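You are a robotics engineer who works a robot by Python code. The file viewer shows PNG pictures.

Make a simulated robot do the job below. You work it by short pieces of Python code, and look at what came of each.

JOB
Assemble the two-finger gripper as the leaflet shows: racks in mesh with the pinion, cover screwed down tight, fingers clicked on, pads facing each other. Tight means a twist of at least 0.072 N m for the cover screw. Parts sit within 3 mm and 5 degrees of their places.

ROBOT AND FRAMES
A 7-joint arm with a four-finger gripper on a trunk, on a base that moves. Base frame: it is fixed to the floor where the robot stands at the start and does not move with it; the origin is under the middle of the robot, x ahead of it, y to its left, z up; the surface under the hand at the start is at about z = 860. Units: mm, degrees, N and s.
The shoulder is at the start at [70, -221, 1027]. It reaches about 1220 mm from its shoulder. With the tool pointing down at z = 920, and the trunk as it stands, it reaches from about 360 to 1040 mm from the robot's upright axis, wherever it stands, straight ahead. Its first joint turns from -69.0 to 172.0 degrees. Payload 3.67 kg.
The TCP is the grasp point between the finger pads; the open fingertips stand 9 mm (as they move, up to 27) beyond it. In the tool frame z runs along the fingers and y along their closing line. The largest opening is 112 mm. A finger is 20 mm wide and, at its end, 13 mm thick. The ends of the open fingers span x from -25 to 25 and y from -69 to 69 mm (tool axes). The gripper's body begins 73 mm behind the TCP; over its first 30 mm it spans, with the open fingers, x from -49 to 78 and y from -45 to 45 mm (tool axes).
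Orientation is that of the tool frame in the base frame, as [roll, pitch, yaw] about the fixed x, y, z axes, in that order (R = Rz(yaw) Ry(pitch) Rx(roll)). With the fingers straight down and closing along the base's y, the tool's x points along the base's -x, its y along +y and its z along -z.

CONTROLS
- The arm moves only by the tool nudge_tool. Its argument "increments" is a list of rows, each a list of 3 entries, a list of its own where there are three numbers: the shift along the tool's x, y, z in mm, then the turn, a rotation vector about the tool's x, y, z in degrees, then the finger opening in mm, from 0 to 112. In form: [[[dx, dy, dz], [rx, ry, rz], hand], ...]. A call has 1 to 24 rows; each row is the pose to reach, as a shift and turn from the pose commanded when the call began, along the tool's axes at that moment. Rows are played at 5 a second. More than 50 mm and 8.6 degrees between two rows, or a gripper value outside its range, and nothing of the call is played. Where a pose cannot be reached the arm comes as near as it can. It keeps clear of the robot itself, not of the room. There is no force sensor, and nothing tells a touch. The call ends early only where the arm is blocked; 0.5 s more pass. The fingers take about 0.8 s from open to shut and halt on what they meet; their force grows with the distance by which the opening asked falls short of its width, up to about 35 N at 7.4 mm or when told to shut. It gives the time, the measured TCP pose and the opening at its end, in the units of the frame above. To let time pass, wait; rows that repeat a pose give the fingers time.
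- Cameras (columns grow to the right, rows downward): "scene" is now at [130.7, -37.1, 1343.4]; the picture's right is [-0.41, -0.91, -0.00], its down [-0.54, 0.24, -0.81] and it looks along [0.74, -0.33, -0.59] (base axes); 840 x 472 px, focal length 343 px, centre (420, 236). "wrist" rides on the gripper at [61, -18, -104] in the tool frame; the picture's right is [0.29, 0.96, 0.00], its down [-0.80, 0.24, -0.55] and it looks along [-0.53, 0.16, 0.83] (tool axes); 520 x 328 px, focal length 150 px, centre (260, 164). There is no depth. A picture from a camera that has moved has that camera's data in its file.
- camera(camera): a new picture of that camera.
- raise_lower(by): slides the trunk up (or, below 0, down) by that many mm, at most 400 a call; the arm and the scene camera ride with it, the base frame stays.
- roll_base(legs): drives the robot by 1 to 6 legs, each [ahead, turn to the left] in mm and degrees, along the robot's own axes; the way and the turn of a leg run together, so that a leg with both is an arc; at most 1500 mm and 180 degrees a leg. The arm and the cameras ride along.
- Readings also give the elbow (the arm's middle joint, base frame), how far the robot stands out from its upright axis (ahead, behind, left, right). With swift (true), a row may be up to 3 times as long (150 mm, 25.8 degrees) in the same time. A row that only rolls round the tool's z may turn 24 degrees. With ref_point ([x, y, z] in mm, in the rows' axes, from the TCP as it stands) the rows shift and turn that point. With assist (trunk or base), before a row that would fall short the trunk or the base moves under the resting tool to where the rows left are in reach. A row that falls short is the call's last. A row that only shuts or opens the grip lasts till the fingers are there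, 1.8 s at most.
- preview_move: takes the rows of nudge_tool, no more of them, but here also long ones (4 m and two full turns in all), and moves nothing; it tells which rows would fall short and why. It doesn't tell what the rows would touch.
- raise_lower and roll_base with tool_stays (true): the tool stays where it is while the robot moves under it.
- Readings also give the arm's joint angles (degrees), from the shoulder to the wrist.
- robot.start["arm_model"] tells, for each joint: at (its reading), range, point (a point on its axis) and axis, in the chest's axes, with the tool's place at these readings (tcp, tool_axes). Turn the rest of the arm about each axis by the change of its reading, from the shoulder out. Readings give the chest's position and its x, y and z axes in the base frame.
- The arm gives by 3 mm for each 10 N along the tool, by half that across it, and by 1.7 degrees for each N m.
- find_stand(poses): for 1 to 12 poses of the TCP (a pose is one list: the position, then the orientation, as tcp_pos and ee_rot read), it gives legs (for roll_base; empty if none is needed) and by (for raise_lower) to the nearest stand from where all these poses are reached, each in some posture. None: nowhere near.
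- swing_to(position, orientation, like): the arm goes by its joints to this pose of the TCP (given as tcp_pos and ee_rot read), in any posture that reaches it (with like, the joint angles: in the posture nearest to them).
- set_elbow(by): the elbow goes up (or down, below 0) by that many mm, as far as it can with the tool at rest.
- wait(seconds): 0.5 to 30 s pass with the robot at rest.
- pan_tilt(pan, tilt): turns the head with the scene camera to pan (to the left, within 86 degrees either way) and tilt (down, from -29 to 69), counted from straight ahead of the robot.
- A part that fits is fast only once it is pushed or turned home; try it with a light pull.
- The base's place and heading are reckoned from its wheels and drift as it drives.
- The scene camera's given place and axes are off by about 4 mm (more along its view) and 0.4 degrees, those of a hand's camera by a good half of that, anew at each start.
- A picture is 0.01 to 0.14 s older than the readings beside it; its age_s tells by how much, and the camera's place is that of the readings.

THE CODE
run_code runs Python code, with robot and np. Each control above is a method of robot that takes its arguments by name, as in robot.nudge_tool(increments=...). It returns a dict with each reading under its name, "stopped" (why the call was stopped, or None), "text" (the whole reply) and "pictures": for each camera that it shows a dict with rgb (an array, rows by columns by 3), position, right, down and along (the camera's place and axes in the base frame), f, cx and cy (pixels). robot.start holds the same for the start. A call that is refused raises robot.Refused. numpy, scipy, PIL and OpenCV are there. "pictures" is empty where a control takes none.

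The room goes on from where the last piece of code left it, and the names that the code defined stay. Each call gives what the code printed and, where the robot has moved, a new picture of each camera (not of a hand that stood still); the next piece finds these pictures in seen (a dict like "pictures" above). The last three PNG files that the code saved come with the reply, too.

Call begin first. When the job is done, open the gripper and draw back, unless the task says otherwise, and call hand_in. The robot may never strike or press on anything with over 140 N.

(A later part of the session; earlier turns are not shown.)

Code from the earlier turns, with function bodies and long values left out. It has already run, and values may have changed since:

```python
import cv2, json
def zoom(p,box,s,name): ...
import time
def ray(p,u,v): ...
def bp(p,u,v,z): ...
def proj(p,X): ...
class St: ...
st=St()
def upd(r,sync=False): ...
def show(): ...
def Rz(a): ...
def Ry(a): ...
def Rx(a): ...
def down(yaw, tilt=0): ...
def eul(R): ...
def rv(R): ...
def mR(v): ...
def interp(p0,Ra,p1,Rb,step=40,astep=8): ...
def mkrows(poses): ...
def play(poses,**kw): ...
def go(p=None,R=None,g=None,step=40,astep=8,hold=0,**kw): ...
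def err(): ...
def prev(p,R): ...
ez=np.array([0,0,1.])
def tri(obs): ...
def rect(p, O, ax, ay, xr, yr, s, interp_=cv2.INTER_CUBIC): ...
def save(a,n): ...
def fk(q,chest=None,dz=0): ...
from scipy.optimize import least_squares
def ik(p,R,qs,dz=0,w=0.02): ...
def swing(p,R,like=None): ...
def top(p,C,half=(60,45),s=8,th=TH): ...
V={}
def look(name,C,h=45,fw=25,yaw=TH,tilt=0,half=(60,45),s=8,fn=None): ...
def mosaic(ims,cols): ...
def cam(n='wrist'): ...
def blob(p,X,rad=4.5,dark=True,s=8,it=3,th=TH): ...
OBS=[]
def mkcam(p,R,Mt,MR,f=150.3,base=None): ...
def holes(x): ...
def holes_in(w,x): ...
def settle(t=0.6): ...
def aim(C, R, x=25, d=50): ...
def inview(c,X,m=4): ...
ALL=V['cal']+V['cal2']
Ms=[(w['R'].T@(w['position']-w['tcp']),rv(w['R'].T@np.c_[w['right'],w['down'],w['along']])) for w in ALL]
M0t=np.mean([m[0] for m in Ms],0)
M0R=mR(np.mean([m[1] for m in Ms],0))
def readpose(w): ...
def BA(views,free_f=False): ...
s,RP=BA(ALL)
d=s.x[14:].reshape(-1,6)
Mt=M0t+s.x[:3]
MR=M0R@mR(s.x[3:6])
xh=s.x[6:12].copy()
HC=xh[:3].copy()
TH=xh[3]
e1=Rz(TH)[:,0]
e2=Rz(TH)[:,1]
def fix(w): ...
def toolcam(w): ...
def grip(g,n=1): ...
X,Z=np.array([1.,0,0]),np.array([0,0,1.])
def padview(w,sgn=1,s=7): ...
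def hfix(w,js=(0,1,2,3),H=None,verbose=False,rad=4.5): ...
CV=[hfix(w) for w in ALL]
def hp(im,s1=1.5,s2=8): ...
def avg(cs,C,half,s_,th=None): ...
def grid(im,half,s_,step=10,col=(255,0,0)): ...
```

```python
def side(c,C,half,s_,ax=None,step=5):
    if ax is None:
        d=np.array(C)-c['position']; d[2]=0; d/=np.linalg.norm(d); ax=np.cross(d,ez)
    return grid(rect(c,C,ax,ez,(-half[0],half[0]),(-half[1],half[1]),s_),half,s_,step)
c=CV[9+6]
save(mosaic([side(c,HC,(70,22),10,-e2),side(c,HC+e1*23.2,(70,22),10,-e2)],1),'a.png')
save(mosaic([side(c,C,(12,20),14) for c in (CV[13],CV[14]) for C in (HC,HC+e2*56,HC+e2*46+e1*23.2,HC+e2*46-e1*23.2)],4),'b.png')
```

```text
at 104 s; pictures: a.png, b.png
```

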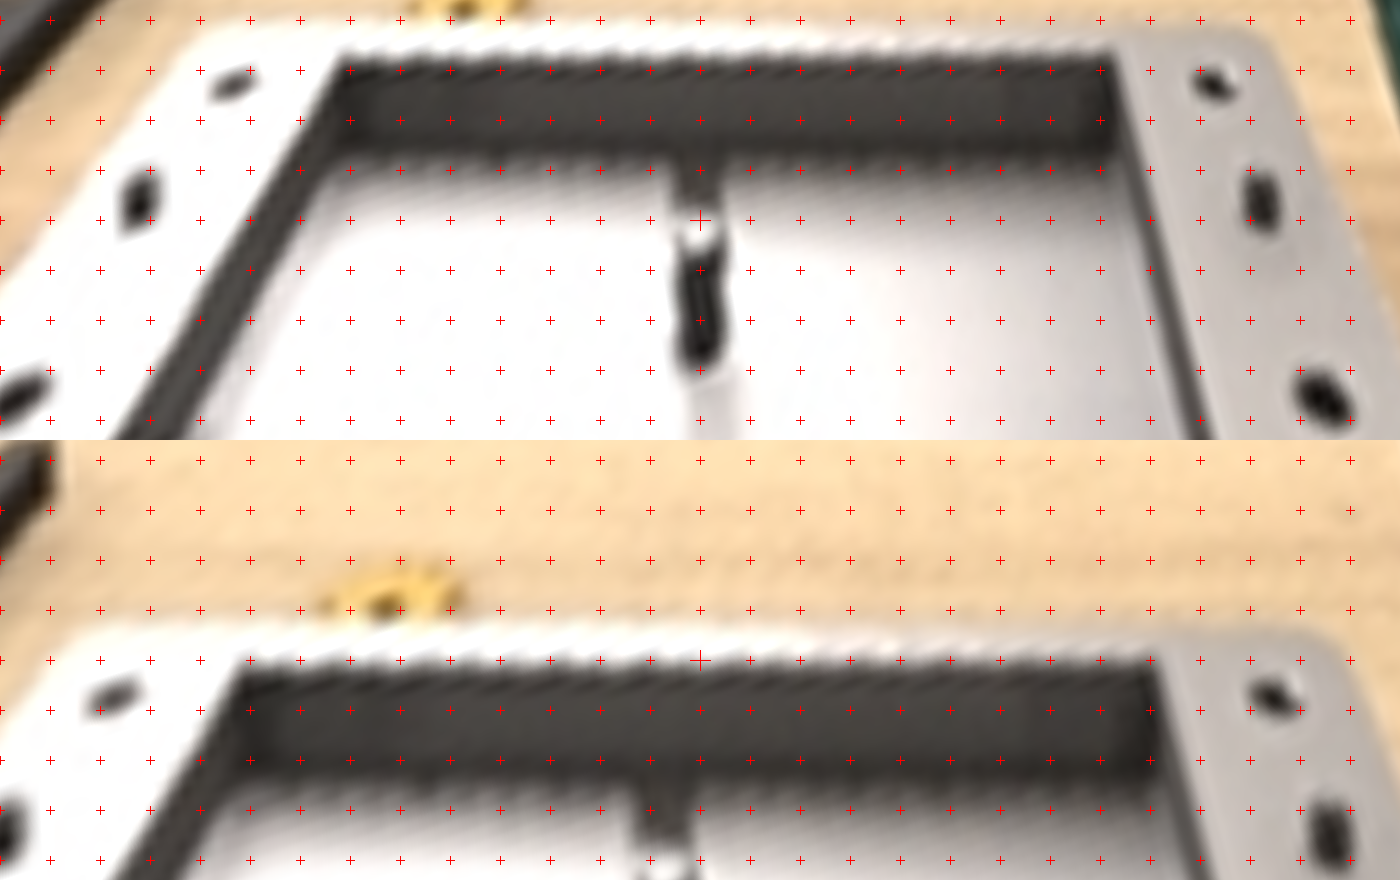

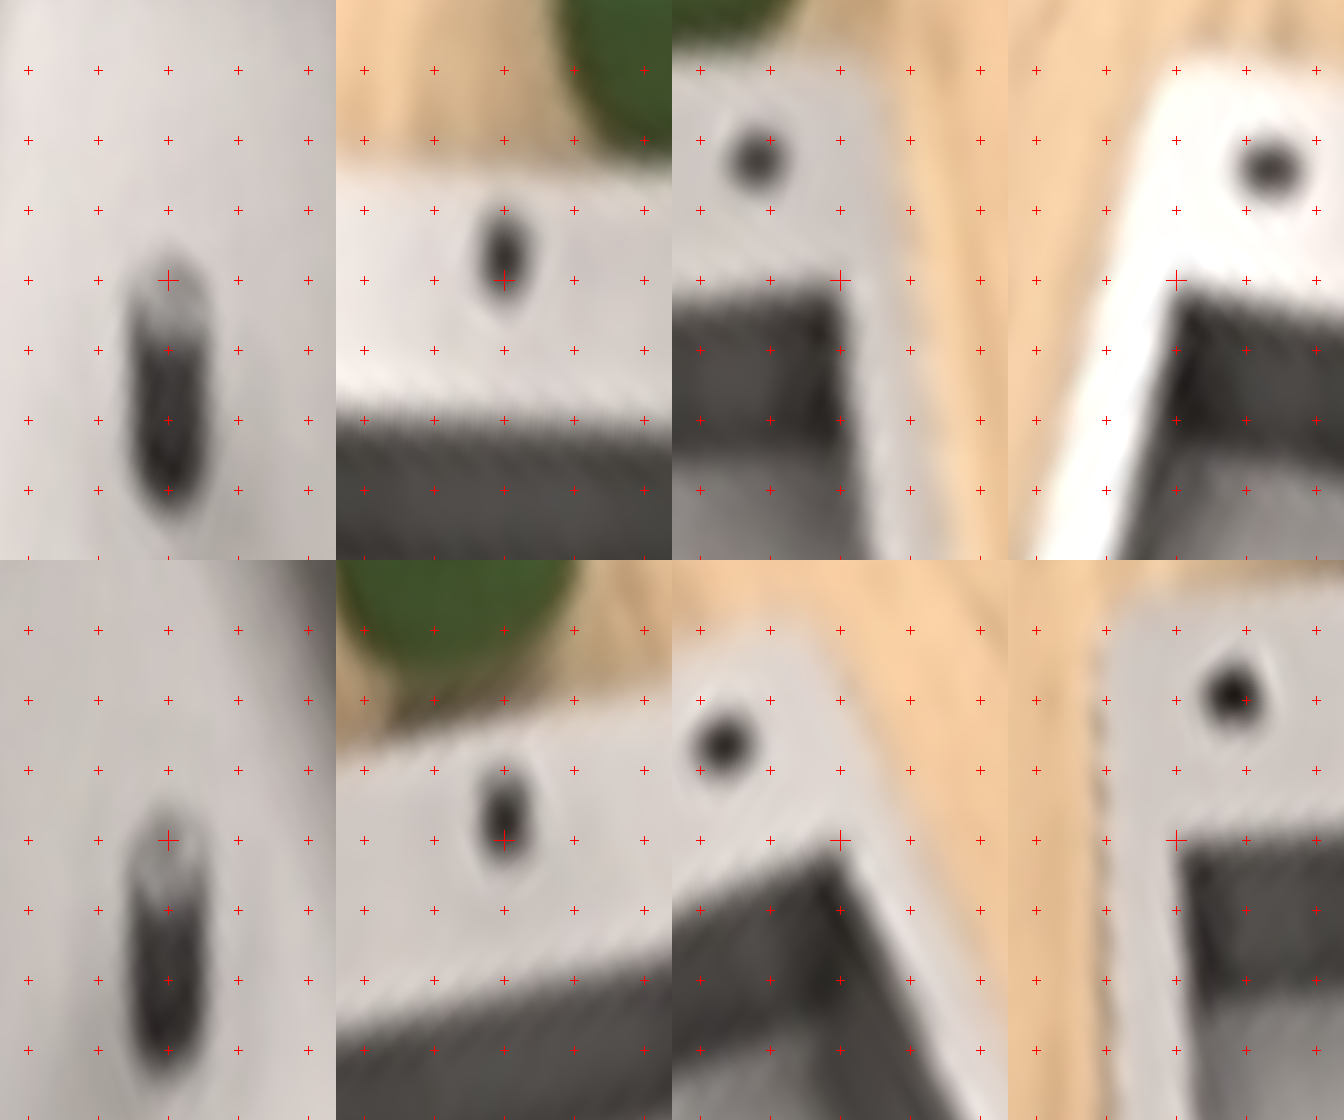

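```python
def hl(p): # housing frame: (right, ahead, up)
    d=np.array(p)-HC; return np.array([-d@e2,d@e1,d[2]])
def hw(a,b,z=0): return HC-e2*a+e1*b+ez*z
RD=down(TH)
go(hw(0,-10,70),RD,g=26); go(hw(0,-10,30),RD); settle(); w=cam(); c=fix(w)
def mark(c,pts,sc=3,box=(130,20,400,220)):
    im=cv2.resize(c['rgb'][box[1]:box[3],box[0]:box[2]],None,fx=sc,fy=sc,interpolation=cv2.INTER_CUBIC)
    for X in pts:
        u,v=proj(c,X); cv2.drawMarker(im,(int(round((u-box[0])*sc-0.5)),int(round((v-box[1])*sc-0.5))),(255,0,0),cv2.MARKER_CROSS,9,1)
    return im
save(mark(c,holes(xh),5),'a.png'); show()
```

```text
t 106.8 tcp [721.5, -225.1, 964.6] rot [180.0, -0.1, 165.7] gap 26.0 q [128.1, 34.3, 65.6, 119.1, -62.8, -75.2, 75.0] elbow [462.8, -615.5, 1290.2] chest [158.9, -41.1, 1026.8]
at 107 s; pictures: scene, wrist, a.png
```

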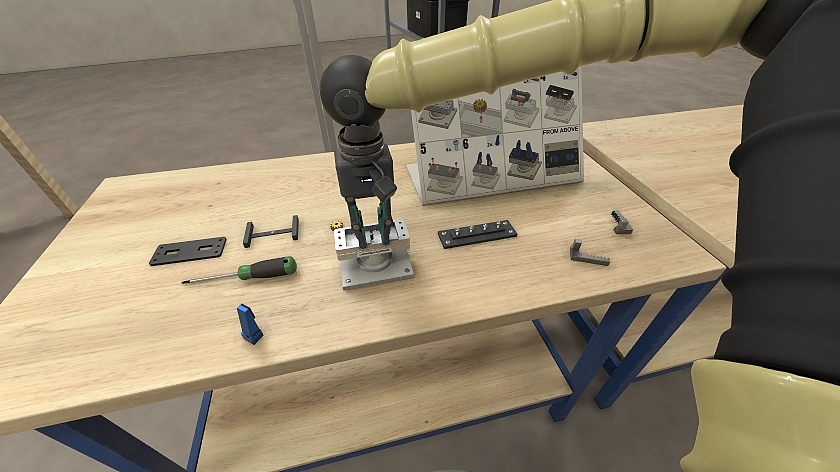

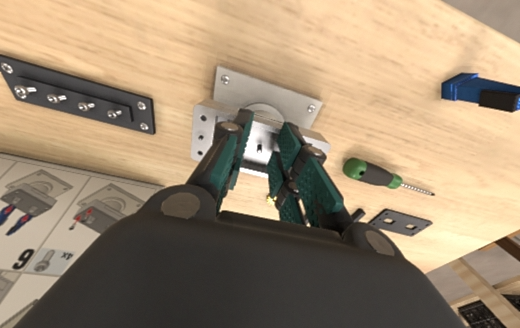

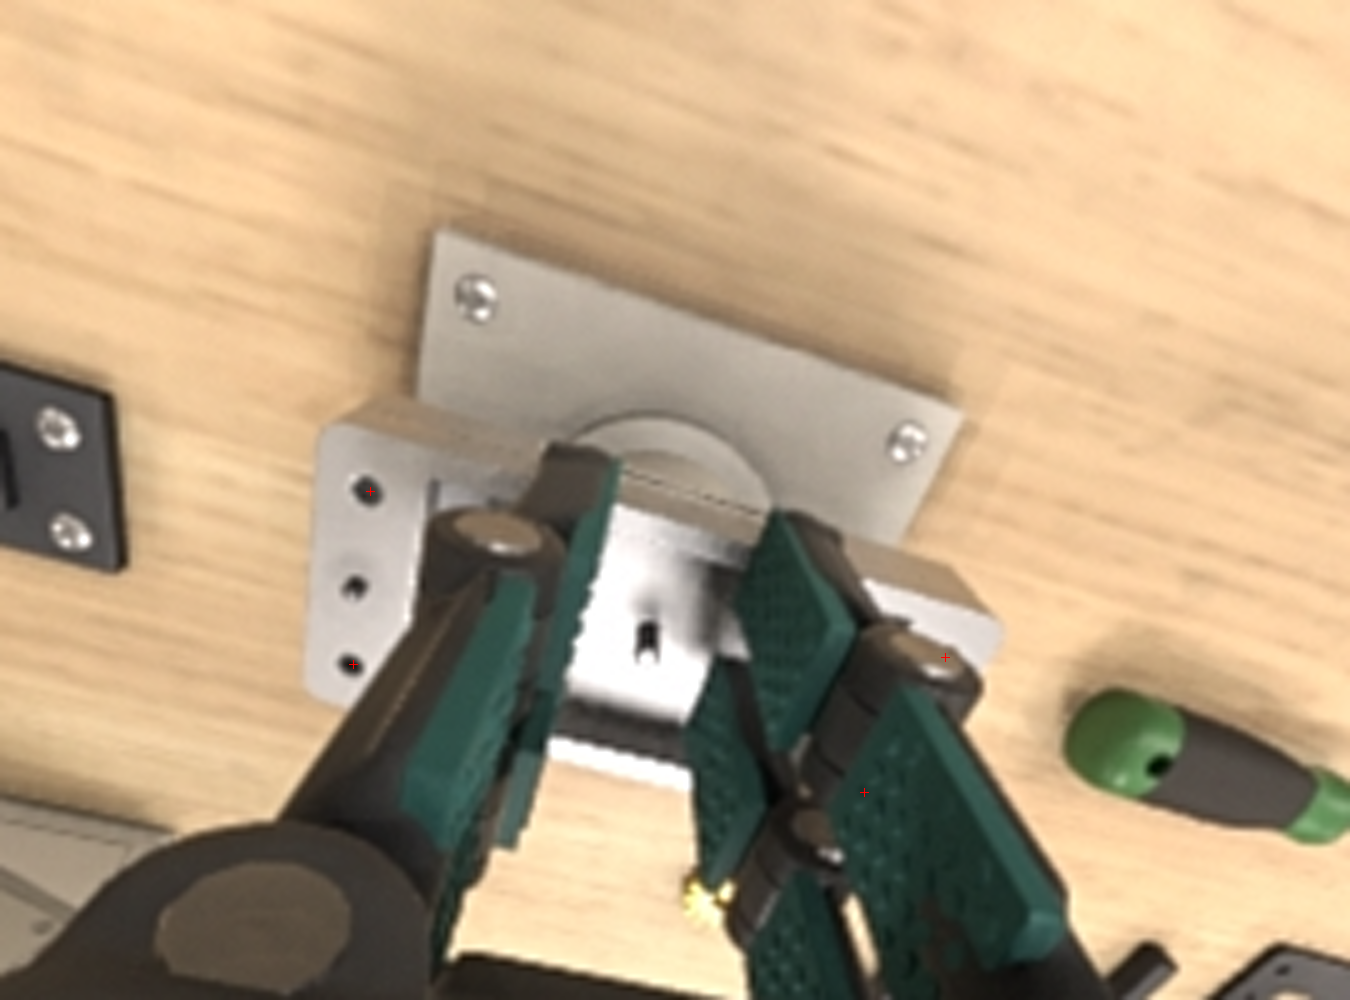

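```python
ZT=860.0
A0,A1,B0,B1=-480,610,-172,380
aa,bb=np.meshgrid(np.arange(A0,A1,1.),np.arange(B1,B0,-1.))
GX=(HC[None,None,:]-e2*aa[...,None]+e1*bb[...,None]); GX[...,2]=ZT
BOX=[(-66,66,-30,30,-30,6),(-66,66,-56,56,-77,-62),(-30,30,-30,30,-65,-28)]  # housing frame
def boxmask(c,m,box):
    pts=np.array([hw(a,b,z) for a in box[0:2] for b in box[2:4] for z in box[4:6]])
    if ((pts-c['position'])@c['along']).min()<5: return
    cv2.fillConvexPoly(m,cv2.convexHull(np.clip(proj(c,pts),-3000,3000).astype(np.int32)),0)
def woodmask(c):
    im=cv2.GaussianBlur(c['rgb'].astype(np.float32),(0,0),0.8); r,g,b=im[...,0],im[...,1],im[...,2]
    m=((r>120)&(g<254)&(b/r>0.55)&(b/r<0.83)&(g/r>0.74)&(g/r<0.97)).astype(np.uint8)
    for bx in BOX: boxmask(c,m,bx)
    m[:2]=0;m[-2:]=0;m[:,:2]=0;m[:,-2:]=0
    return cv2.erode(m,np.ones((5,5),np.uint8))
def tabrect(c,m=None,maxres=2.6):
    m=woodmask(c) if m is None else m
    d=GX-c['position']; dep=d@c['along']; uv=proj(c,GX).astype(np.float32)-0.5
    ok=dep>20; uv[~ok]=-10
    L=np.log(c['rgb'][...,1:].astype(np.float32).sum(2)+5)
    I=cv2.remap(L,uv[...,0],uv[...,1],cv2.INTER_CUBIC); M=cv2.remap(m.astype(np.float32),uv[...,0],uv[...,1],cv2.INTER_LINEAR)>0.99
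    res=np.sqrt(np.abs(dep)**3/(150.**2*abs(c['position'][2]-ZT)))  # mm per px
    M&=(res<maxres)&(np.linalg.norm(d[...,:2],axis=2)<1.6*abs(d[...,2]))
    M=M.astype(np.float32); G=lambda x,s:cv2.GaussianBlur(x,(0,0),s)
    m1,m2=G(M,1.3),G(M,5)
    F=G(I*M,1.3)/(m1+1e-6)-G(I*M,5)/(m2+1e-6); W=(m1>0.97)*(m2>0.85)/np.maximum(res,0.9)**2
    return np.where(W>0,F,0).astype(np.float32),W.astype(np.float32)
def build(cs):
    FW=[tabrect(c) for c in cs]; S=sum(F*W for F,W in FW); Wt=sum(W for F,W in FW); M=S/(Wt+1e-6)
    for _ in range(2):
        Ws=[W/(1+(cv2.GaussianBlur((F-M)**2*(W>0),(0,0),3)/0.006**2)) for F,W in FW]
        Wt=sum(Ws); M=sum(F*W for (F,_),W in zip(FW,Ws))/(Wt+1e-6)
    return M.astype(np.float32),Wt.astype(np.float32)
t0=time.time(); MAP,MW=build(CV); print(time.time()-t0,MAP[MW>1].std())
save(np.clip(128+MAP*4000,0,255).astype(np.uint8),'a.png')
```

```text
6.102901220321655 0.015625248
at 107 s; pictures: a.png
```

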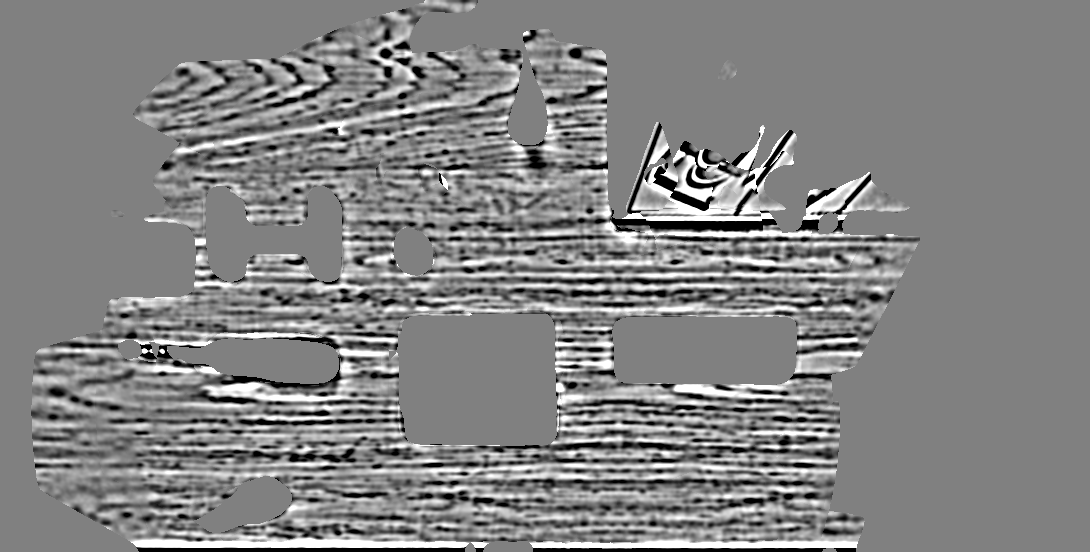

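```python
VALID=(~((aa>110)&(bb>135))&(bb>-152)).astype(np.float32)
def setmap(M,W):
    global MAP,MW,MGX,MGY,MOK
    MAP,MW=M,W*VALID; MOK=cv2.erode((MW>0.15).astype(np.uint8),np.ones((5,5),np.uint8))
    MGX=cv2.Sobel(M,cv2.CV_32F,1,0,ksize=3)/8; MGY=cv2.Sobel(M,cv2.CV_32F,0,1,ksize=3)/8
setmap(MAP,MW)
def loc(w,js=(),H=None,verbose=False,init=None,iters=8,rad=4.5):
    p0,R_=readpose(w); d=np.zeros(6) if init is None else np.r_[init['tp']-p0,rv(init['tR']@R_.T)]
    H=holes(xh) if H is None else H
    def mk(d):
        c=mkcam(p0+d[:3],mR(d[3:])@R_,Mt,MR,base=w); c['tp']=p0+d[:3]; c['tR']=mR(d[3:])@R_; c['raw']=w; return c
    c=mk(d); m=woodmask(c)
    for outer in range(2):
        c=mk(d); F,W=tabrect(c,m); sel=(W>0)&(MOK>0); sel[1::2]=False; sel[:,1::2]=False
        X=GX[sel]; f0=F[sel]; wt=np.minimum(W[sel],MW[sel]); o=c['position']; rays=(X-o)@(c['tR']); n=len(f0)
        ob=[(H[j],proj(c,blob(c,H[j],rad=rad))) for j in js if inview(c,H[j],6)]
        def warp(d):
            R=mR(d[3:])@R_; o=p0+d[:3]+R@Mt; r=rays@R.T; Y=o+r*((ZT-o[2])/r[:,2:3])-HC
            return -Y@e2-A0,B1-Y@e1
        def hres(d):
            cc=mkcam(p0+d[:3],mR(d[3:])@R_,Mt,MR); return np.concatenate([(proj(cc,X)-uv)/0.08 for X,uv in ob]+[d[:3]/0.7,d[3:]/0.12])
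        from scipy.ndimage import map_coordinates as mc
        for it in range(iters):
            u,v=warp(d); Mv=mc(MAP,[v,u],order=1); gx=mc(MGX,[v,u],order=1); gy=mc(MGY,[v,u],order=1)
            gain=np.clip((wt*Mv*f0).sum()/((wt*Mv*Mv).sum()+1e-12),0.6,1.4); r=Mv*gain-f0; sg=1.48*np.median(abs(r))+1e-5 if n else 1
            ww=wt/(1+(r/(2*sg))**2)/sg**2/25
            J=np.zeros((n,6)); h0=hres(d); Jh=np.zeros((len(h0),6))
            for k in range(6):
                e=np.zeros(6); e[k]=0.01; u2,v2=warp(d+e); J[:,k]=gain*(gx*(u2-u)+gy*(v2-v))/0.01; Jh[:,k]=(hres(d+e)-h0)/0.01
            A=J.T@(J*ww[:,None])+Jh.T@Jh; dd=-np.linalg.solve(A,J.T@(ww*r)+Jh.T@h0); d=d+dd*1.2
            if abs(dd).max()<0.003: break
    c=mk(d); c['ncc']=(wt*Mv*f0).sum()/np.sqrt((wt*Mv*Mv).sum()*(wt*f0*f0).sum()+1e-18); c['sd']=np.sqrt(np.diag(np.linalg.inv(A))); c['d']=d; c['hres']=hres(d)[:-6]*0.08
    if verbose: print('loc d',d,'sd',c['sd'][:3],'ncc %.2f n %d'%(c['ncc'],n),'holes',c['hres'])
    return c
def tipd(a,b,x=(0,0,26)): return hl(a['tp']+a['tR']@np.array(x))-hl(b['tp']+b['tR']@np.array(x))
t0=time.time()
for it in range(2):
    CV=[loc(w,js=list(w['uv']),init=c) for w,c in zip(ALL,CV)]; setmap(*build(CV))
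print(time.time()-t0)
for w,c in zip(ALL,CV):
    c2=loc(w); print(tipd(c2,c),c2['sd'][:3],round(c2['ncc'],2),abs(c['hres']).max().round(2))
```

```text
24.143642902374268
[-0.   -0.   -0.03] [0.07 0.09 0.05] 0.98 0.15
[-0.04 -0.07  0.01] [0.11 0.1  0.05] 0.89 0.1
[-0.01  0.02 -0.  ] [0.13 0.17 0.1 ] 0.89 0.14
[-0.01 -0.01 -0.  ] [0.09 0.09 0.05] 0.98 0.12
[-0.04 -0.01 -0.01] [0.09 0.14 0.07] 0.79 0.1
[ 0.03 -0.04 -0.01] [0.06 0.1  0.06] 0.96 0.05
[ 0.13 -0.04  0.01] [0.1  0.17 0.07] 0.82 0.08
[-0.01 -0.03 -0.01] [0.1  0.11 0.05] 0.89 0.04
[0.04 0.   0.03] [0.1  0.11 0.06] 0.9 0.06
[0.03 0.01 0.01] [0.1  0.12 0.09] 0.84 0.05
[-0.09 -0.02 -0.01] [0.1  0.13 0.07] 0.98 0.07
[-0.02  0.   -0.01] [0.05 0.06 0.05] 0.98 0.06
[0.02 0.07 0.03] [0.11 0.2  0.13] 0.95 0.07
[ 0.08 -0.01  0.03] [0.09 0.16 0.06] 0.86 0.06
[-0.05 -0.09  0.04] [0.16 0.16 0.1 ] 0.96 0.04
[0.04 0.04 0.04] [0.17 0.21 0.15] 0.97 0.12
[-0.09 -0.02  0.02] [0.1  0.12 0.06] 0.98 0.08
[ 0.02  0.01 -0.01] [0.08 0.1  0.05] 0.96 0.06
[ 0.02 -0.01  0.01] [0.06 0.1  0.06] 0.96 0.19
[-0.01 -0.04 -0.01] [0.1  0.13 0.1 ] 0.97 0.08
[-0.04  0.02 -0.03] [0.07 0.09 0.05] 0.98 0.07
[-0.01 -0.03  0.02] [0.14 0.09 0.05] 0.91 0.06
at 107 s; pictures: none, as the robot has not moved
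```

```python
def here(verbose=False,t=0.5,**kw):
    if t: settle(t)
    c=loc(cam(),verbose=verbose,**kw); st.c=c; return c
def dev(c): return hl(c['tp'])-hl(c['cp']), Rz(TH+(-90)).T@rv(c['tR']@c['cR'].T)
def descend(step=0.5,maxn=12,thr=0.7,t=0.5,pr=True,x=(0,0,26)):
    x=np.array(x,float); c=here(t=t); tip=lambda c:hl(c['tp']+c['tR']@x); ctip=lambda c:hl(c['cp']+c['cR']@x)
    d0=tip(c)-ctip(c); out=[c]
    if pr: print('start',tip(c),d0,dev(c)[1])
    for k in range(maxn):
        go(st.cp-ez*step); c=here(t=t); d=tip(c)-ctip(c); out.append(c)
        if pr: print(k,'tip',tip(c),'lag',d-d0,'rot',dev(c)[1],'gap',st.gap,'ncc %.2f'%c['ncc'])
        if (d-d0)[2]>thr: break
    return out
o=descend(maxn=10,thr=0.9)
go(st.cp+ez*4); here(True)
```

```text
start [  1.82 -11.33   1.79] [ 1.82 -1.33 -2.21] [-0.01  0.1  -0.03]
0 tip [  1.2  -10.97   1.76] lag [-0.62  0.37  0.47] rot [-0.02  0.09 -0.04] gap 26.0 ncc 0.98
1 tip [ 0.82 -9.65  1.76] lag [-1.01  1.68  0.97] rot [-0.04  0.07 -0.04] gap 26.0 ncc 0.98
loc d [-0.87 -0.49 -0.91  0.04 -0.01 -0.03] sd [0.08 0.1  0.06] ncc 0.98 n 17767 holes []
at 110 s; pictures: scene, wrist
```

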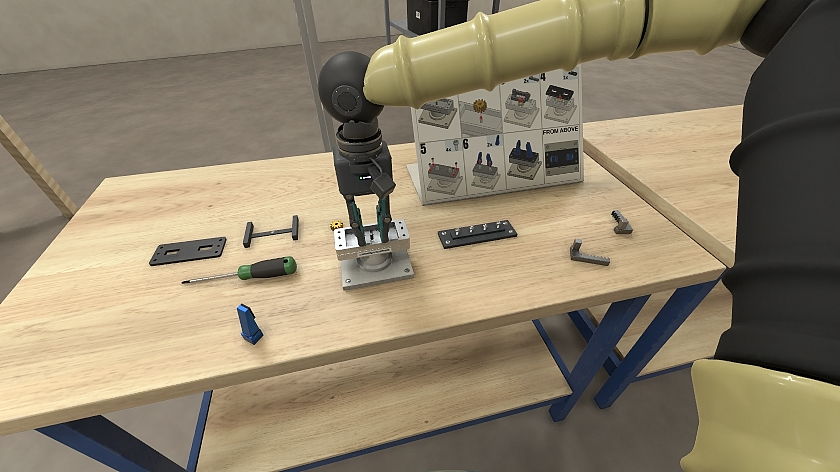

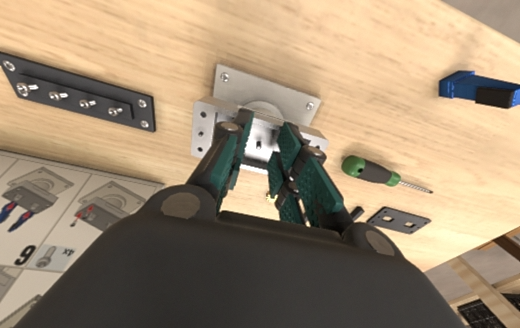

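```python
print(dev(st.c))
go(st.cp+ez*10)
def rep(c): print('cmd',hl(c['cp']),'act',hl(c['tp']),'dev',*dev(c),'q',c['q'],'el',st.r['elbow'])
rep(here())
for dlt in [(0,0,0)]*2+[(0,0,-.5)]*5+[(0.5,0,0)]*4+[(0,0.5,0)]*4+[(-0.5,0,0)]*4:
    go(st.cp-e2*dlt[0]+e1*dlt[1]+ez*dlt[2]); rep(here())
```

```text
(array([ 0.44,  0.4 , -1.44]), array([-0.02,  0.1 , -0.03]))
cmd [  0. -10.  43.] act [ 0.34 -9.06 42.45] dev [ 0.34  0.94 -0.55] [-0.03  0.09 -0.03] q [129.1, 34.1, 65.9, 118.1, -61.4, -76.0, 74.2] el [456.2, -611.7, 1300.2]
cmd [  0. -10.  43.] act [ 0.34 -9.13 42.48] dev [ 0.34  0.87 -0.52] [-0.03  0.1  -0.03] q [129.1, 34.1, 65.9, 118.1, -61.4, -76.0, 74.2] el [456.2, -611.7, 1300.2]
cmd [  0. -10.  43.] act [ 0.33 -9.14 42.48] dev [ 0.33  0.86 -0.52] [-0.02  0.09 -0.03] q [129.1, 34.1, 65.9, 118.1, -61.4, -76.0, 74.2] el [456.2, -611.7, 1300.2]
cmd [  0.  -10.   42.5] act [ 0.72 -8.97 41.21] dev [ 0.72  1.03 -1.29] [-0.03  0.1  -0.03] q [129.1, 34.1, 65.8, 118.2, -61.5, -75.9, 74.2] el [458.4, -615.7, 1299.3]
cmd [  0. -10.  42.] act [ 0.7  -8.97 41.25] dev [ 0.7   1.03 -0.75] [-0.03  0.09 -0.03] q [129.1, 34.1, 65.8, 118.2, -61.5, -75.9, 74.2] el [458.7, -615.7, 1300.5]
cmd [  0.  -10.   41.5] act [ 0.07 -8.58 41.01] dev [ 0.07  1.42 -0.49] [-0.03  0.1  -0.03] q [129.1, 34.0, 65.8, 118.1, -61.5, -75.9, 74.2] el [458.8, -612.7, 1298.1]
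cmd [  0. -10.  41.] act [ 0.22 -9.41 40.83] dev [ 0.22  0.59 -0.17] [-0.02  0.1  -0.03] q [129.1, 34.1, 65.8, 118.2, -61.5, -75.8, 74.2] el [458.0, -614.8, 1299.0]
cmd [  0.  -10.   40.5] act [-0.42 -8.98 39.59] dev [-0.42  1.02 -0.91] [-0.03  0.09 -0.03] q [129.0, 34.0, 65.7, 118.2, -61.6, -75.7, 74.3] el [461.4, -612.0, 1297.2]
cmd [  0.5 -10.   40.5] act [ 0.94 -9.02 40.39] dev [ 0.44  0.98 -0.11] [-0.02  0.1  -0.03] q [129.1, 34.1, 65.7, 118.2, -61.6, -75.8, 74.2] el [458.1, -615.6, 1297.4]
cmd [  1.  -10.   40.5] act [ 1.31 -8.88 40.14] dev [ 0.31  1.12 -0.36] [-0.03  0.09 -0.03] q [129.1, 34.2, 65.7, 118.2, -61.6, -75.8, 74.1] el [460.7, -617.2, 1298.5]
cmd [  1.5 -10.   40.5] act [ 1.99 -9.09 39.75] dev [ 0.49  0.91 -0.75] [-0.02  0.12 -0.01] q [128.5, 34.4, 66.2, 118.4, -62.0, -76.1, 74.4] el [461.8, -619.5, 1295.0]
cmd [  2.  -10.   40.5] act [ 2.19 -9.2  39.74] dev [ 0.19  0.8  -0.76] [-0.02  0.1  -0.03] q [128.6, 34.5, 66.2, 118.4, -62.0, -76.1, 74.4] el [461.8, -619.5, 1295.0]
cmd [ 2.  -9.5 40.5] act [ 2.18 -9.17 39.74] dev [ 0.18  0.33 -0.76] [-0.03  0.1  -0.03] q [128.6, 34.5, 66.2, 118.4, -62.0, -76.1, 74.4] el [461.8, -619.5, 1295.0]
cmd [ 2.  -9.  40.5] act [ 2.77 -8.06 39.5 ] dev [ 0.77  0.94 -1.  ] [-0.02  0.1  -0.03] q [128.5, 34.5, 66.1, 118.3, -62.0, -76.2, 74.3] el [461.8, -619.5, 1295.0]
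cmd [ 2.  -8.5 40.5] act [ 2.12 -7.68 39.31] dev [ 0.12  0.82 -1.19] [-0.02  0.09 -0.03] q [128.5, 34.4, 66.1, 118.2, -62.0, -76.1, 74.3] el [461.8, -619.5, 1295.0]
cmd [ 2.  -8.  40.5] act [ 2.14 -7.67 39.33] dev [ 0.14  0.33 -1.17] [-0.03  0.1  -0.03] q [128.5, 34.4, 66.1, 118.2, -62.0, -76.1, 74.3] el [461.8, -619.5, 1295.0]
cmd [ 1.5 -8.  40.5] act [ 1.49 -7.26 39.09] dev [-0.01  0.74 -1.41] [-0.03  0.09 -0.03] q [128.5, 34.3, 66.1, 118.1, -62.0, -76.1, 74.3] el [459.9, -616.6, 1296.0]
cmd [ 1.  -8.  40.5] act [ 0.58 -7.88 39.93] dev [-0.42  0.12 -0.57] [-0.03  0.08 -0.03] q [128.6, 34.2, 66.2, 118.1, -62.0, -76.1, 74.3] el [460.3, -613.8, 1295.1]
cmd [ 0.5 -8.  40.5] act [ 0.61 -7.84 39.9 ] dev [ 0.11  0.16 -0.6 ] [-0.04  0.09 -0.03] q [128.6, 34.2, 66.2, 118.1, -62.0, -76.1, 74.3] el [460.3, -613.8, 1295.1]
cmd [ 0.  -8.  40.5] act [-0.04 -7.47 39.68] dev [-0.04  0.53 -0.82] [-0.03  0.08 -0.03] q [128.5, 34.1, 66.1, 118.1, -62.0, -76.1, 74.3] el [460.8, -614.7, 1299.0]
at 129 s; pictures: scene, wrist
```

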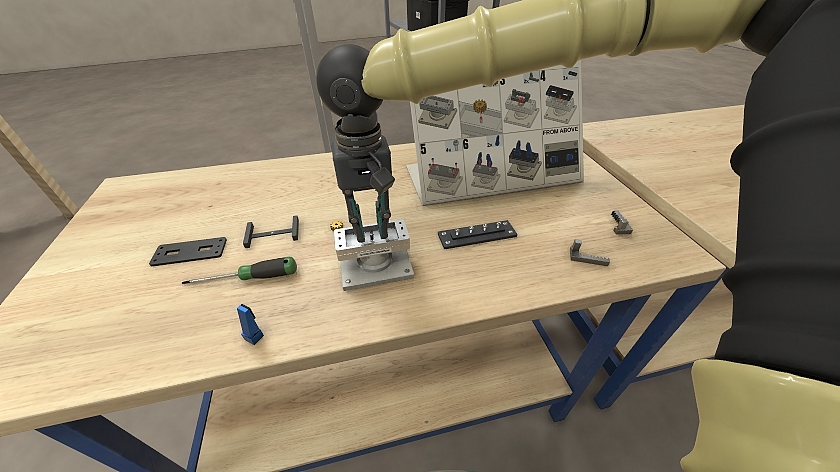

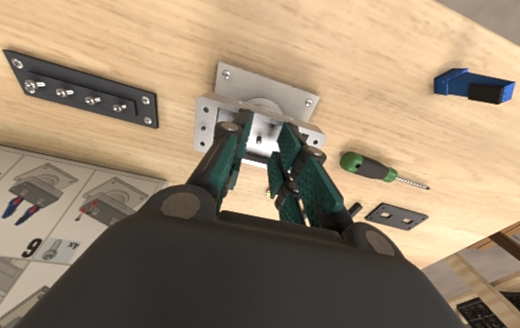

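```python
def rep(c): print('cmd',hl(c['cp']),'dev',*dev(c))
for k in range(4):
    go(hw(0,-8,44)); rep(here()); go(hw(0,-8,42)); rep(here())
print('small')
for k in range(8):
    go(st.cp-e2*0.2); rep(here())
print('multi-row')
for k in range(3):
    go(hw(0,-8,50),step=1); rep(here()); go(hw(0,-8,42),step=0.4); rep(here())
```

```text
cmd [ 0. -8. 44.] dev [ 0.38  0.74 -1.53] [-0.02  0.1  -0.03]
cmd [ 0. -8. 42.] dev [ 0.48 -0.12 -0.71] [-0.03  0.09 -0.03]
cmd [ 0. -8. 44.] dev [ 0.58  0.35 -0.51] [-0.02  0.1  -0.03]
cmd [ 0. -8. 42.] dev [-0.03  0.68 -0.68] [-0.03  0.09 -0.03]
cmd [ 0. -8. 44.] dev [-0.51  1.23 -0.49] [-0.02  0.09 -0.03]
cmd [ 0. -8. 42.] dev [-0.36  0.41 -0.73] [-0.03  0.09 -0.03]
cmd [ 0. -8. 44.] dev [-0.65  1.03 -0.49] [-0.01  0.09 -0.03]
cmd [ 0. -8. 42.] dev [-0.25  0.68 -0.49] [-0.04  0.09 -0.03]
small
cmd [ 0.2 -8.  42. ] dev [-0.45  0.66 -0.45] [-0.03  0.1  -0.03]
cmd [ 0.4 -8.  42. ] dev [-0.25  0.82  0.41] [-0.02  0.1  -0.03]
cmd [ 0.6 -8.  42. ] dev [-0.12  1.03  0.13] [-0.02  0.1  -0.03]
cmd [ 0.8 -8.  42. ] dev [-0.34  1.04  0.15] [-0.03  0.1  -0.03]
cmd [ 1. -8. 42.] dev [-0.44  0.26 -0.03] [-0.04  0.09 -0.03]
cmd [ 1.2 -8.  42. ] dev [-0.23  0.43 -0.27] [-0.04  0.1  -0.03]
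cmd [ 1.4 -8.  42. ] dev [-0.49  0.46 -0.26] [-0.05  0.09 -0.03]
cmd [ 1.6 -8.  42. ] dev [-0.26  0.57 -0.5 ] [-0.03  0.09 -0.03]
multi-row
cmd [ 0. -8. 50.] dev [ 0.12  0.51 -1.07] [-0.02  0.1  -0.03]
cmd [ 0. -8. 42.] dev [-0.13  0.57 -0.72] [-0.03  0.09 -0.03]
cmd [ 0. -8. 50.] dev [ 0.12  0.63 -0.69] [-0.02  0.09 -0.03]
cmd [ 0. -8. 42.] dev [ 0.53  0.33 -0.74] [-0.02  0.1  -0.03]
cmd [ 0. -8. 50.] dev [-0.1   0.62 -0.2 ] [-0.02  0.1  -0.03]
cmd [ 0. -8. 42.] dev [ 0.17  0.53 -0.1 ] [-0.02  0.1  -0.03]
at 165 s; pictures: scene, wrist
```

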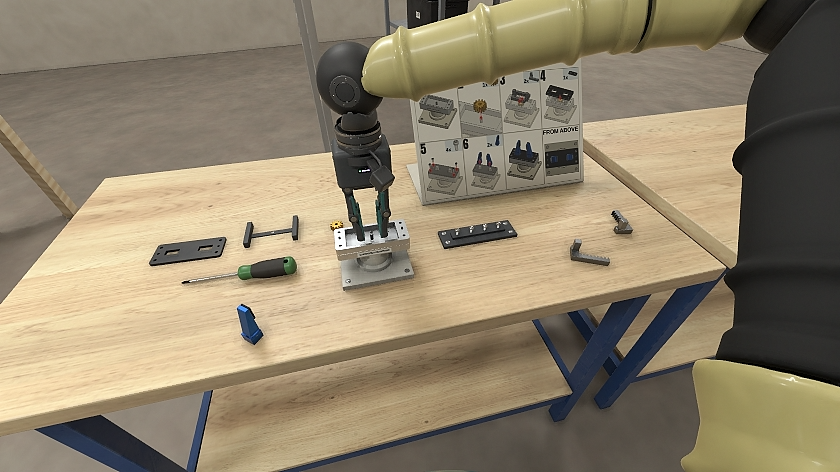

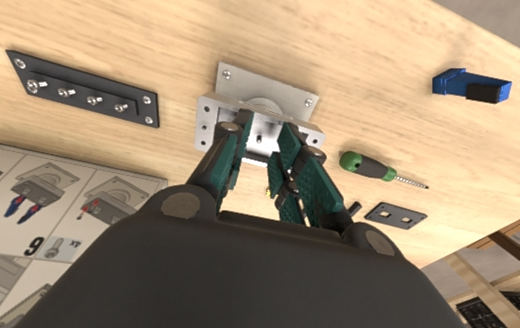

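```python
go(hw(0,-10,31)); o=descend(step=1,maxn=8,thr=1.6)
go(st.cp+ez*6); grip(9); o=descend(step=1,maxn=9,thr=1.6)
go(st.cp+ez*7); grip(54); o=descend(step=1,maxn=9,thr=1.6); go(st.cp+ez*30)
```

```text
start [ -0.09 -10.01   4.53] [-0.09 -0.01 -0.47] [-0.02  0.1  -0.03]
0 tip [ 0.33 -9.77  3.24] lag [ 0.42  0.24 -0.29] rot [-0.02  0.1  -0.03] gap 26.0 ncc 0.98
1 tip [ 0.21 -9.91  2.43] lag [ 0.3  0.1 -0.1] rot [-0.    0.1  -0.03] gap 26.0 ncc 0.98
2 tip [-0.4  -9.64  1.74] lag [-0.31  0.37  0.2 ] rot [-0.05  0.04 -0.03] gap 26.0 ncc 0.98
3 tip [-0.28 -9.63  1.72] lag [-0.19  0.38  1.18] rot [-0.08  0.04 -0.04] gap 26.0 ncc 0.98
4 tip [-0.39 -9.63  1.68] lag [-0.3   0.38  2.14] rot [-0.15 -0.01 -0.04] gap 26.0 ncc 0.98
start [-0.29 -8.9   5.08] [-0.29  1.1  -0.92] [-0.06  0.12 -0.03]
0 tip [ 0.05 -8.74  3.86] lag [ 0.34  0.16 -0.22] rot [-0.05  0.13 -0.03] gap 8.0 ncc 0.98
1 tip [ 0.17 -9.53  2.7 ] lag [ 0.46 -0.62 -0.38] rot [-0.05  0.13 -0.03] gap 8.0 ncc 0.98
2 tip [-0.2  -8.96  2.29] lag [ 0.1  -0.06  0.21] rot [-0.05  0.13 -0.03] gap 8.0 ncc 0.98
3 tip [ 0.18 -8.77  1.06] lag [ 0.47  0.13 -0.02] rot [-0.05  0.13 -0.04] gap 8.0 ncc 0.98
4 tip [ 0.19 -8.78  1.09] lag [0.48 0.13 1.01] rot [-0.05  0.12 -0.03] gap 8.0 ncc 0.98
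5 tip [-0.51 -9.29  0.68] lag [-0.21 -0.39  1.6 ] rot [-0.07  0.06 -0.01] gap 8.0 ncc 0.98
6 tip [-0.47 -9.28  0.64] lag [-0.18 -0.38  2.56] rot [-0.14  0.1  -0.01] gap 8.0 ncc 0.98
start [-0.23 -9.17  5.94] [-0.23  0.83 -0.06] [-0.07  0.17 -0.03]
0 tip [ 0.16 -9.69  4.45] lag [ 0.39 -0.52 -0.49] rot [-0.09  0.16 -0.03] gap 53.9 ncc 0.98
1 tip [-0.51 -9.29  3.27] lag [-0.28 -0.12 -0.67] rot [-0.08  0.16 -0.03] gap 53.9 ncc 0.98
2 tip [ 0.13 -9.8   2.33] lag [ 0.36 -0.63 -0.61] rot [-0.06  0.16 -0.03] gap 53.9 ncc 0.98
3 tip [-0.1  -9.09  1.8 ] lag [ 0.13  0.08 -0.14] rot [-0.07  0.17 -0.03] gap 53.9 ncc 0.98
4 tip [ 0.03 -9.83  0.57] lag [ 0.27 -0.67 -0.37] rot [-0.07  0.16 -0.03] gap 53.9 ncc 0.98
5 tip [ 0.   -9.86  0.57] lag [ 0.23 -0.69  0.63] rot [-0.06  0.16 -0.03] gap 53.9 ncc 0.98
6 tip [ 0.09 -9.79  0.4 ] lag [ 0.32 -0.62  1.46] rot [-0.11  0.06 -0.04] gap 53.9 ncc 0.98
7 tip [ 0.16 -9.79  0.33] lag [ 0.39 -0.62  2.39] rot [-0.14  0.06 -0.04] gap 53.9 ncc 0.98
at 190 s; pictures: scene, wrist
```

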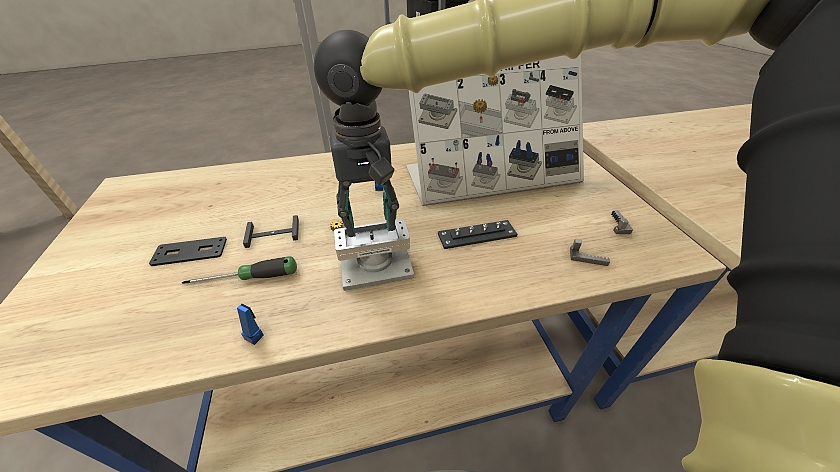

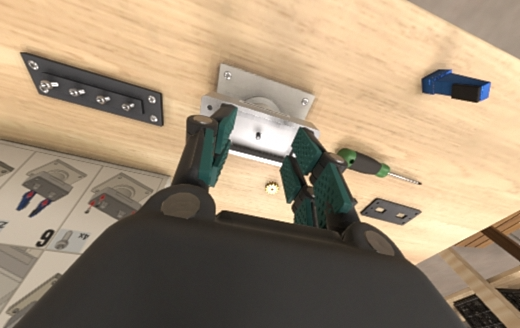

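```python
def tipz(g): return 27.78-55+np.sqrt(55**2-(g/2-14.9)**2)
MV=list(CV)
def addmap(c):
    F,W=tabrect(c); Wn=W/(1+(MW>0.3)*(cv2.GaussianBlur((F-MAP)**2*(W>0),(0,0),3)/0.006**2))
    Wt=MW+Wn; setmap(((MAP*MW+F*Wn)/(Wt+1e-6)).astype(np.float32),Wt.astype(np.float32)); MV.append(c)
def view(name,p,R,add=True,g=None,pr=True):
    go(p,R,g=g); c=here(); V.setdefault(name,[]).append(c)
    if pr: print(name,'dev',*dev(c),'d',c['d'][:3],'sd',c['sd'][:3],'ncc %.2f'%c['ncc'],c['q'])
    if add: addmap(c)
    return c
grip(112)
for a,b,z in [(100,-30,40),(200,-40,10),(300,-50,0),(400,-50,0),(480,-20,0)]:
    view('map',hw(a,b,z),RD)
print(hl([535,-585,870]),hl([575,-725,870]))
RA=hw(385,-85,-66); RB=hw(520,-10,-66)
for yaw,tilt,roll,x,d in [(0,0,0,35,60),(0,25,0,20,70),(0,0,25,25,70),(0,0,-25,25,70),(0,-20,0,20,65)]:
    R=down(TH+yaw,tilt)@Rx(roll); view('rA',aim(RA,R,x,d),R)
save(mosaic([grid(top(c,RA,(50,40),4.5),(50,40),4.5) for c in V['rA']]+[grid(avg(V['rA'],RA,(50,40),4.5),(50,40),4.5)],3),'a.png')
```

```text
map dev [0.66 0.23 1.12] [-0.12  0.01 -0.05] d [0.47 0.55 0.4 ] sd [0.11 0.13 0.08] ncc 0.96 [131.8, 46.1, 63.1, 124.0, -63.7, -79.5, 69.3]
map dev [ 0.99  2.01 -1.32] [-0.12  0.04 -0.05] d [-0.    0.75 -0.07] sd [0.08 0.14 0.1 ] ncc 0.91 [132.9, 58.2, 58.4, 127.2, -69.2, -82.6, 62.1]
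map dev [ 3.98 -0.28 -1.21] [-0.16  0.03 -0.05] d [-0.26  0.61  0.46] sd [0.07 0.14 0.12] ncc 0.96 [135.5, 70.8, 55.7, 127.2, -73.5, -89.3, 52.6]
map dev [2.17 3.06 0.75] [-0.16  0.01 -0.05] d [ 0.41  0.06 -0.17] sd [0.09 0.16 0.14] ncc 0.93 [139.1, 79.8, 53.3, 122.5, -77.0, -95.9, 41.3]
map dev [ 0.79  2.77 -0.44] [-0.19  0.02 -0.05] d [-0.02 -0.22 -0.21] sd [0.11 0.16 0.15] ncc 0.91 [139.7, 82.2, 51.8, 114.1, -79.8, -97.8, 31.1]
[ 396.11 -102.21  -66.24] [521.75 -28.63 -66.24]
rA dev [-0.24  1.57  1.3 ] [-0.15  0.02 -0.05] d [ 0.69  0.7  -0.16] sd [0.07 0.13 0.08] ncc 0.94 [136.6, 78.9, 55.1, 123.9, -77.1, -94.7, 43.5]
rA dev [ 0.18  0.55 -0.6 ] [ 0.01  0.22 -0.05] d [-0.11 -0.5   0.49] sd [0.1  0.19 0.14] ncc 0.94 [142.0, 95.6, 58.5, 140.1, -95.3, -89.0, 46.0]
rA dev [ 0.55 -0.32  0.49] [0.08 0.14 0.02] d [-0.25  0.07  0.03] sd [0.08 0.12 0.09] ncc 0.94 [135.9, 66.6, 52.3, 130.4, -87.2, -104.5, 56.7]
rA dev [ 0.45 -0.37 -0.19] [-0.16  0.06 -0.05] d [-0.71 -0.56 -0.36] sd [0.1  0.19 0.14] ncc 0.89 [138.2, 90.1, 54.8, 117.8, -62.1, -89.0, 31.0]
rA dev [0.43 0.04 0.56] [ 0.01  0.23 -0.2 ] d [0.44 0.12 0.25] sd [0.1  0.12 0.08] ncc 0.92 [134.6, 70.1, 49.7, 114.2, -63.4, -101.9, 40.3]
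at 212 s; pictures: scene, wrist, a.png
```

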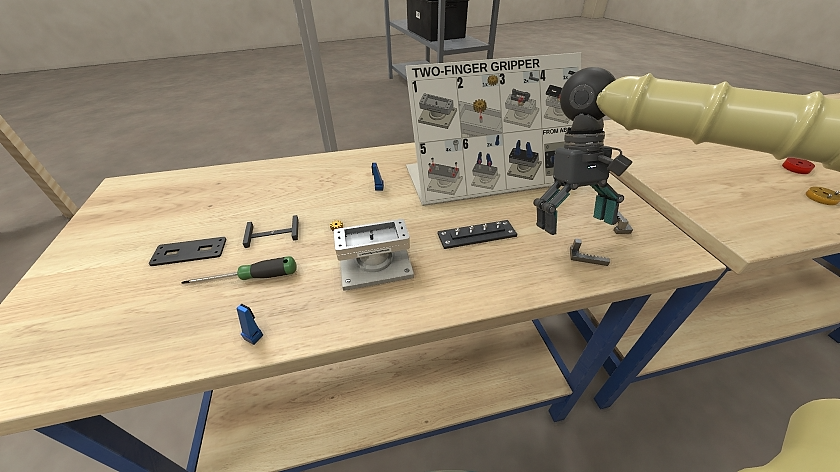

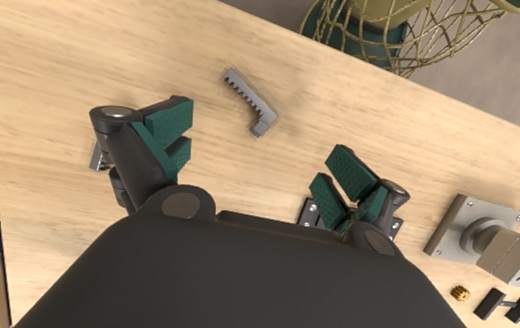

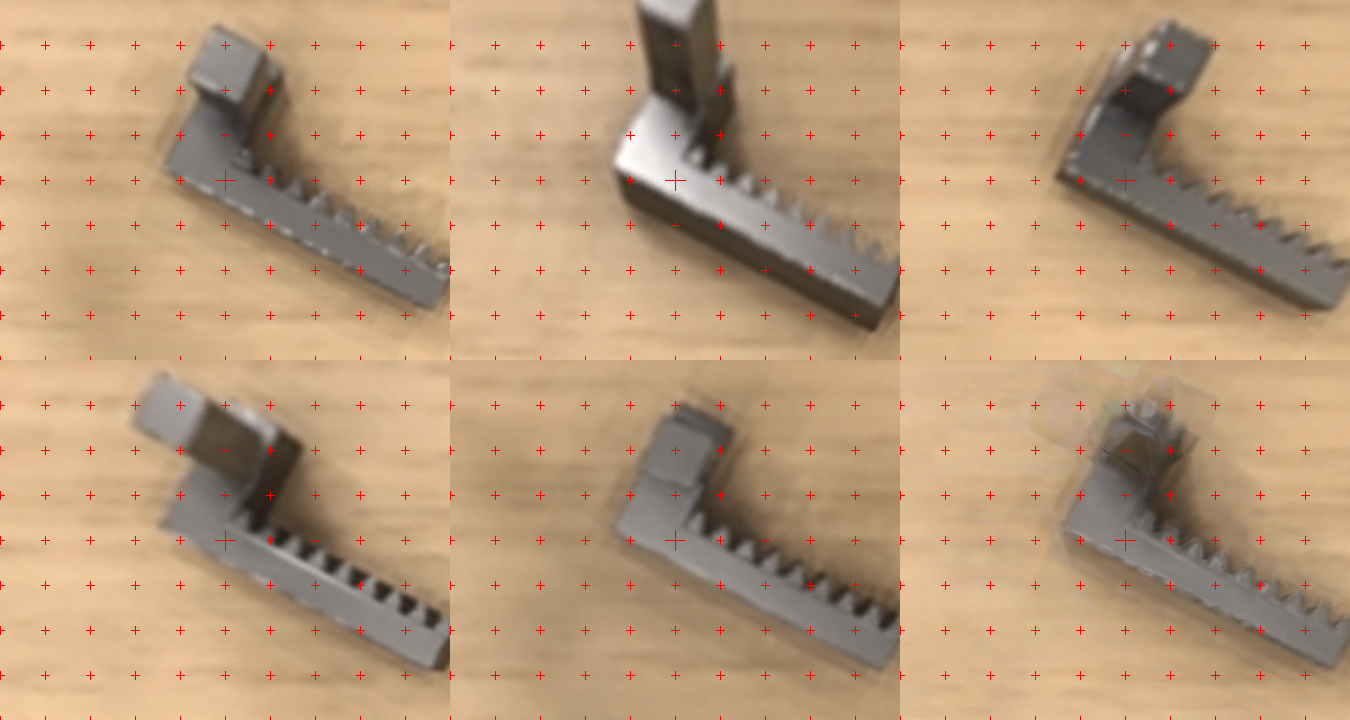

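```python
go(st.cp+ez*30)
RB=hw(520,-8,-66)
for yaw,tilt,roll,x,d in [(0,0,0,35,70),(0,20,0,20,75),(0,0,25,25,75),(0,0,-20,25,75),(0,-15,0,20,70)]:
    R=down(TH+yaw,tilt)@Rx(roll); view('rB',aim(RB,R,x,d),R)
thA=TH-27.5
def frm(th): return -Rz(th)[:,1],Rz(th)[:,0]
u_,v_=frm(thA); OA=RA-e2*(-13.8)+e1*2.5
C=OA+u_*30+v_*15
save(np.vstack([grid(avg(V['rA'],C+ez*dz,(45,22),11,thA),(45,22),11,5) for dz in (-1,0.)]),'a.png')
save(mosaic([grid(avg(V['rA'],OA+u_*5+v_*20+ez*dz,(15,15),12,thA),(15,15),12,5) for dz in (14,16,18,20,22,24,26,28)],4),'b.png')
save(mosaic([grid(top(c,RB,(40,50),4.5),(40,50),4.5) for c in V['rB']]+[grid(avg(V['rB'],RB,(40,50),4.5),(40,50),4.5)],3),'c.png')
```

```text
rB dev [ 0.9  -1.2  -0.02] [-0.05  0.21 -0.22] d [-0.2  -0.89  0.  ] sd [0.14 0.17 0.15] ncc 0.89 [137.4, 79.2, 51.9, 105.7, -79.8, -96.0, 25.1]
rB dev [ 0.84 -1.28  1.92] [-0.05 -0.   -0.26] d [ 0.18 -0.52 -0.33] sd [0.11 0.18 0.17] ncc 0.90 [143.0, 94.0, 55.4, 119.7, -93.0, -89.7, 27.1]
rB dev [-0.95  0.28  0.18] [0.05 0.05 0.09] d [-0.57  0.66  0.11] sd [0.11 0.15 0.12] ncc 0.91 [136.6, 72.0, 49.4, 115.6, -96.2, -103.9, 36.8]
rB dev [ 0.85 -0.14  1.24] [-0.01  0.02 -0.08] d [-0.87  0.08 -0.62] sd [0.14 0.2  0.17] ncc 0.89 [137.5, 83.9, 52.9, 98.8, -64.9, -94.0, 16.8]
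rB dev [ 0.97 -0.41  0.26] [ 0.04 -0.01 -0.07] d [ 0.88 -0.55  0.38] sd [0.12 0.15 0.13] ncc 0.91 [132.3, 72.4, 51.3, 98.2, -72.3, -104.3, 23.1]
at 222 s; pictures: scene, wrist, a.png, b.png, c.png
```

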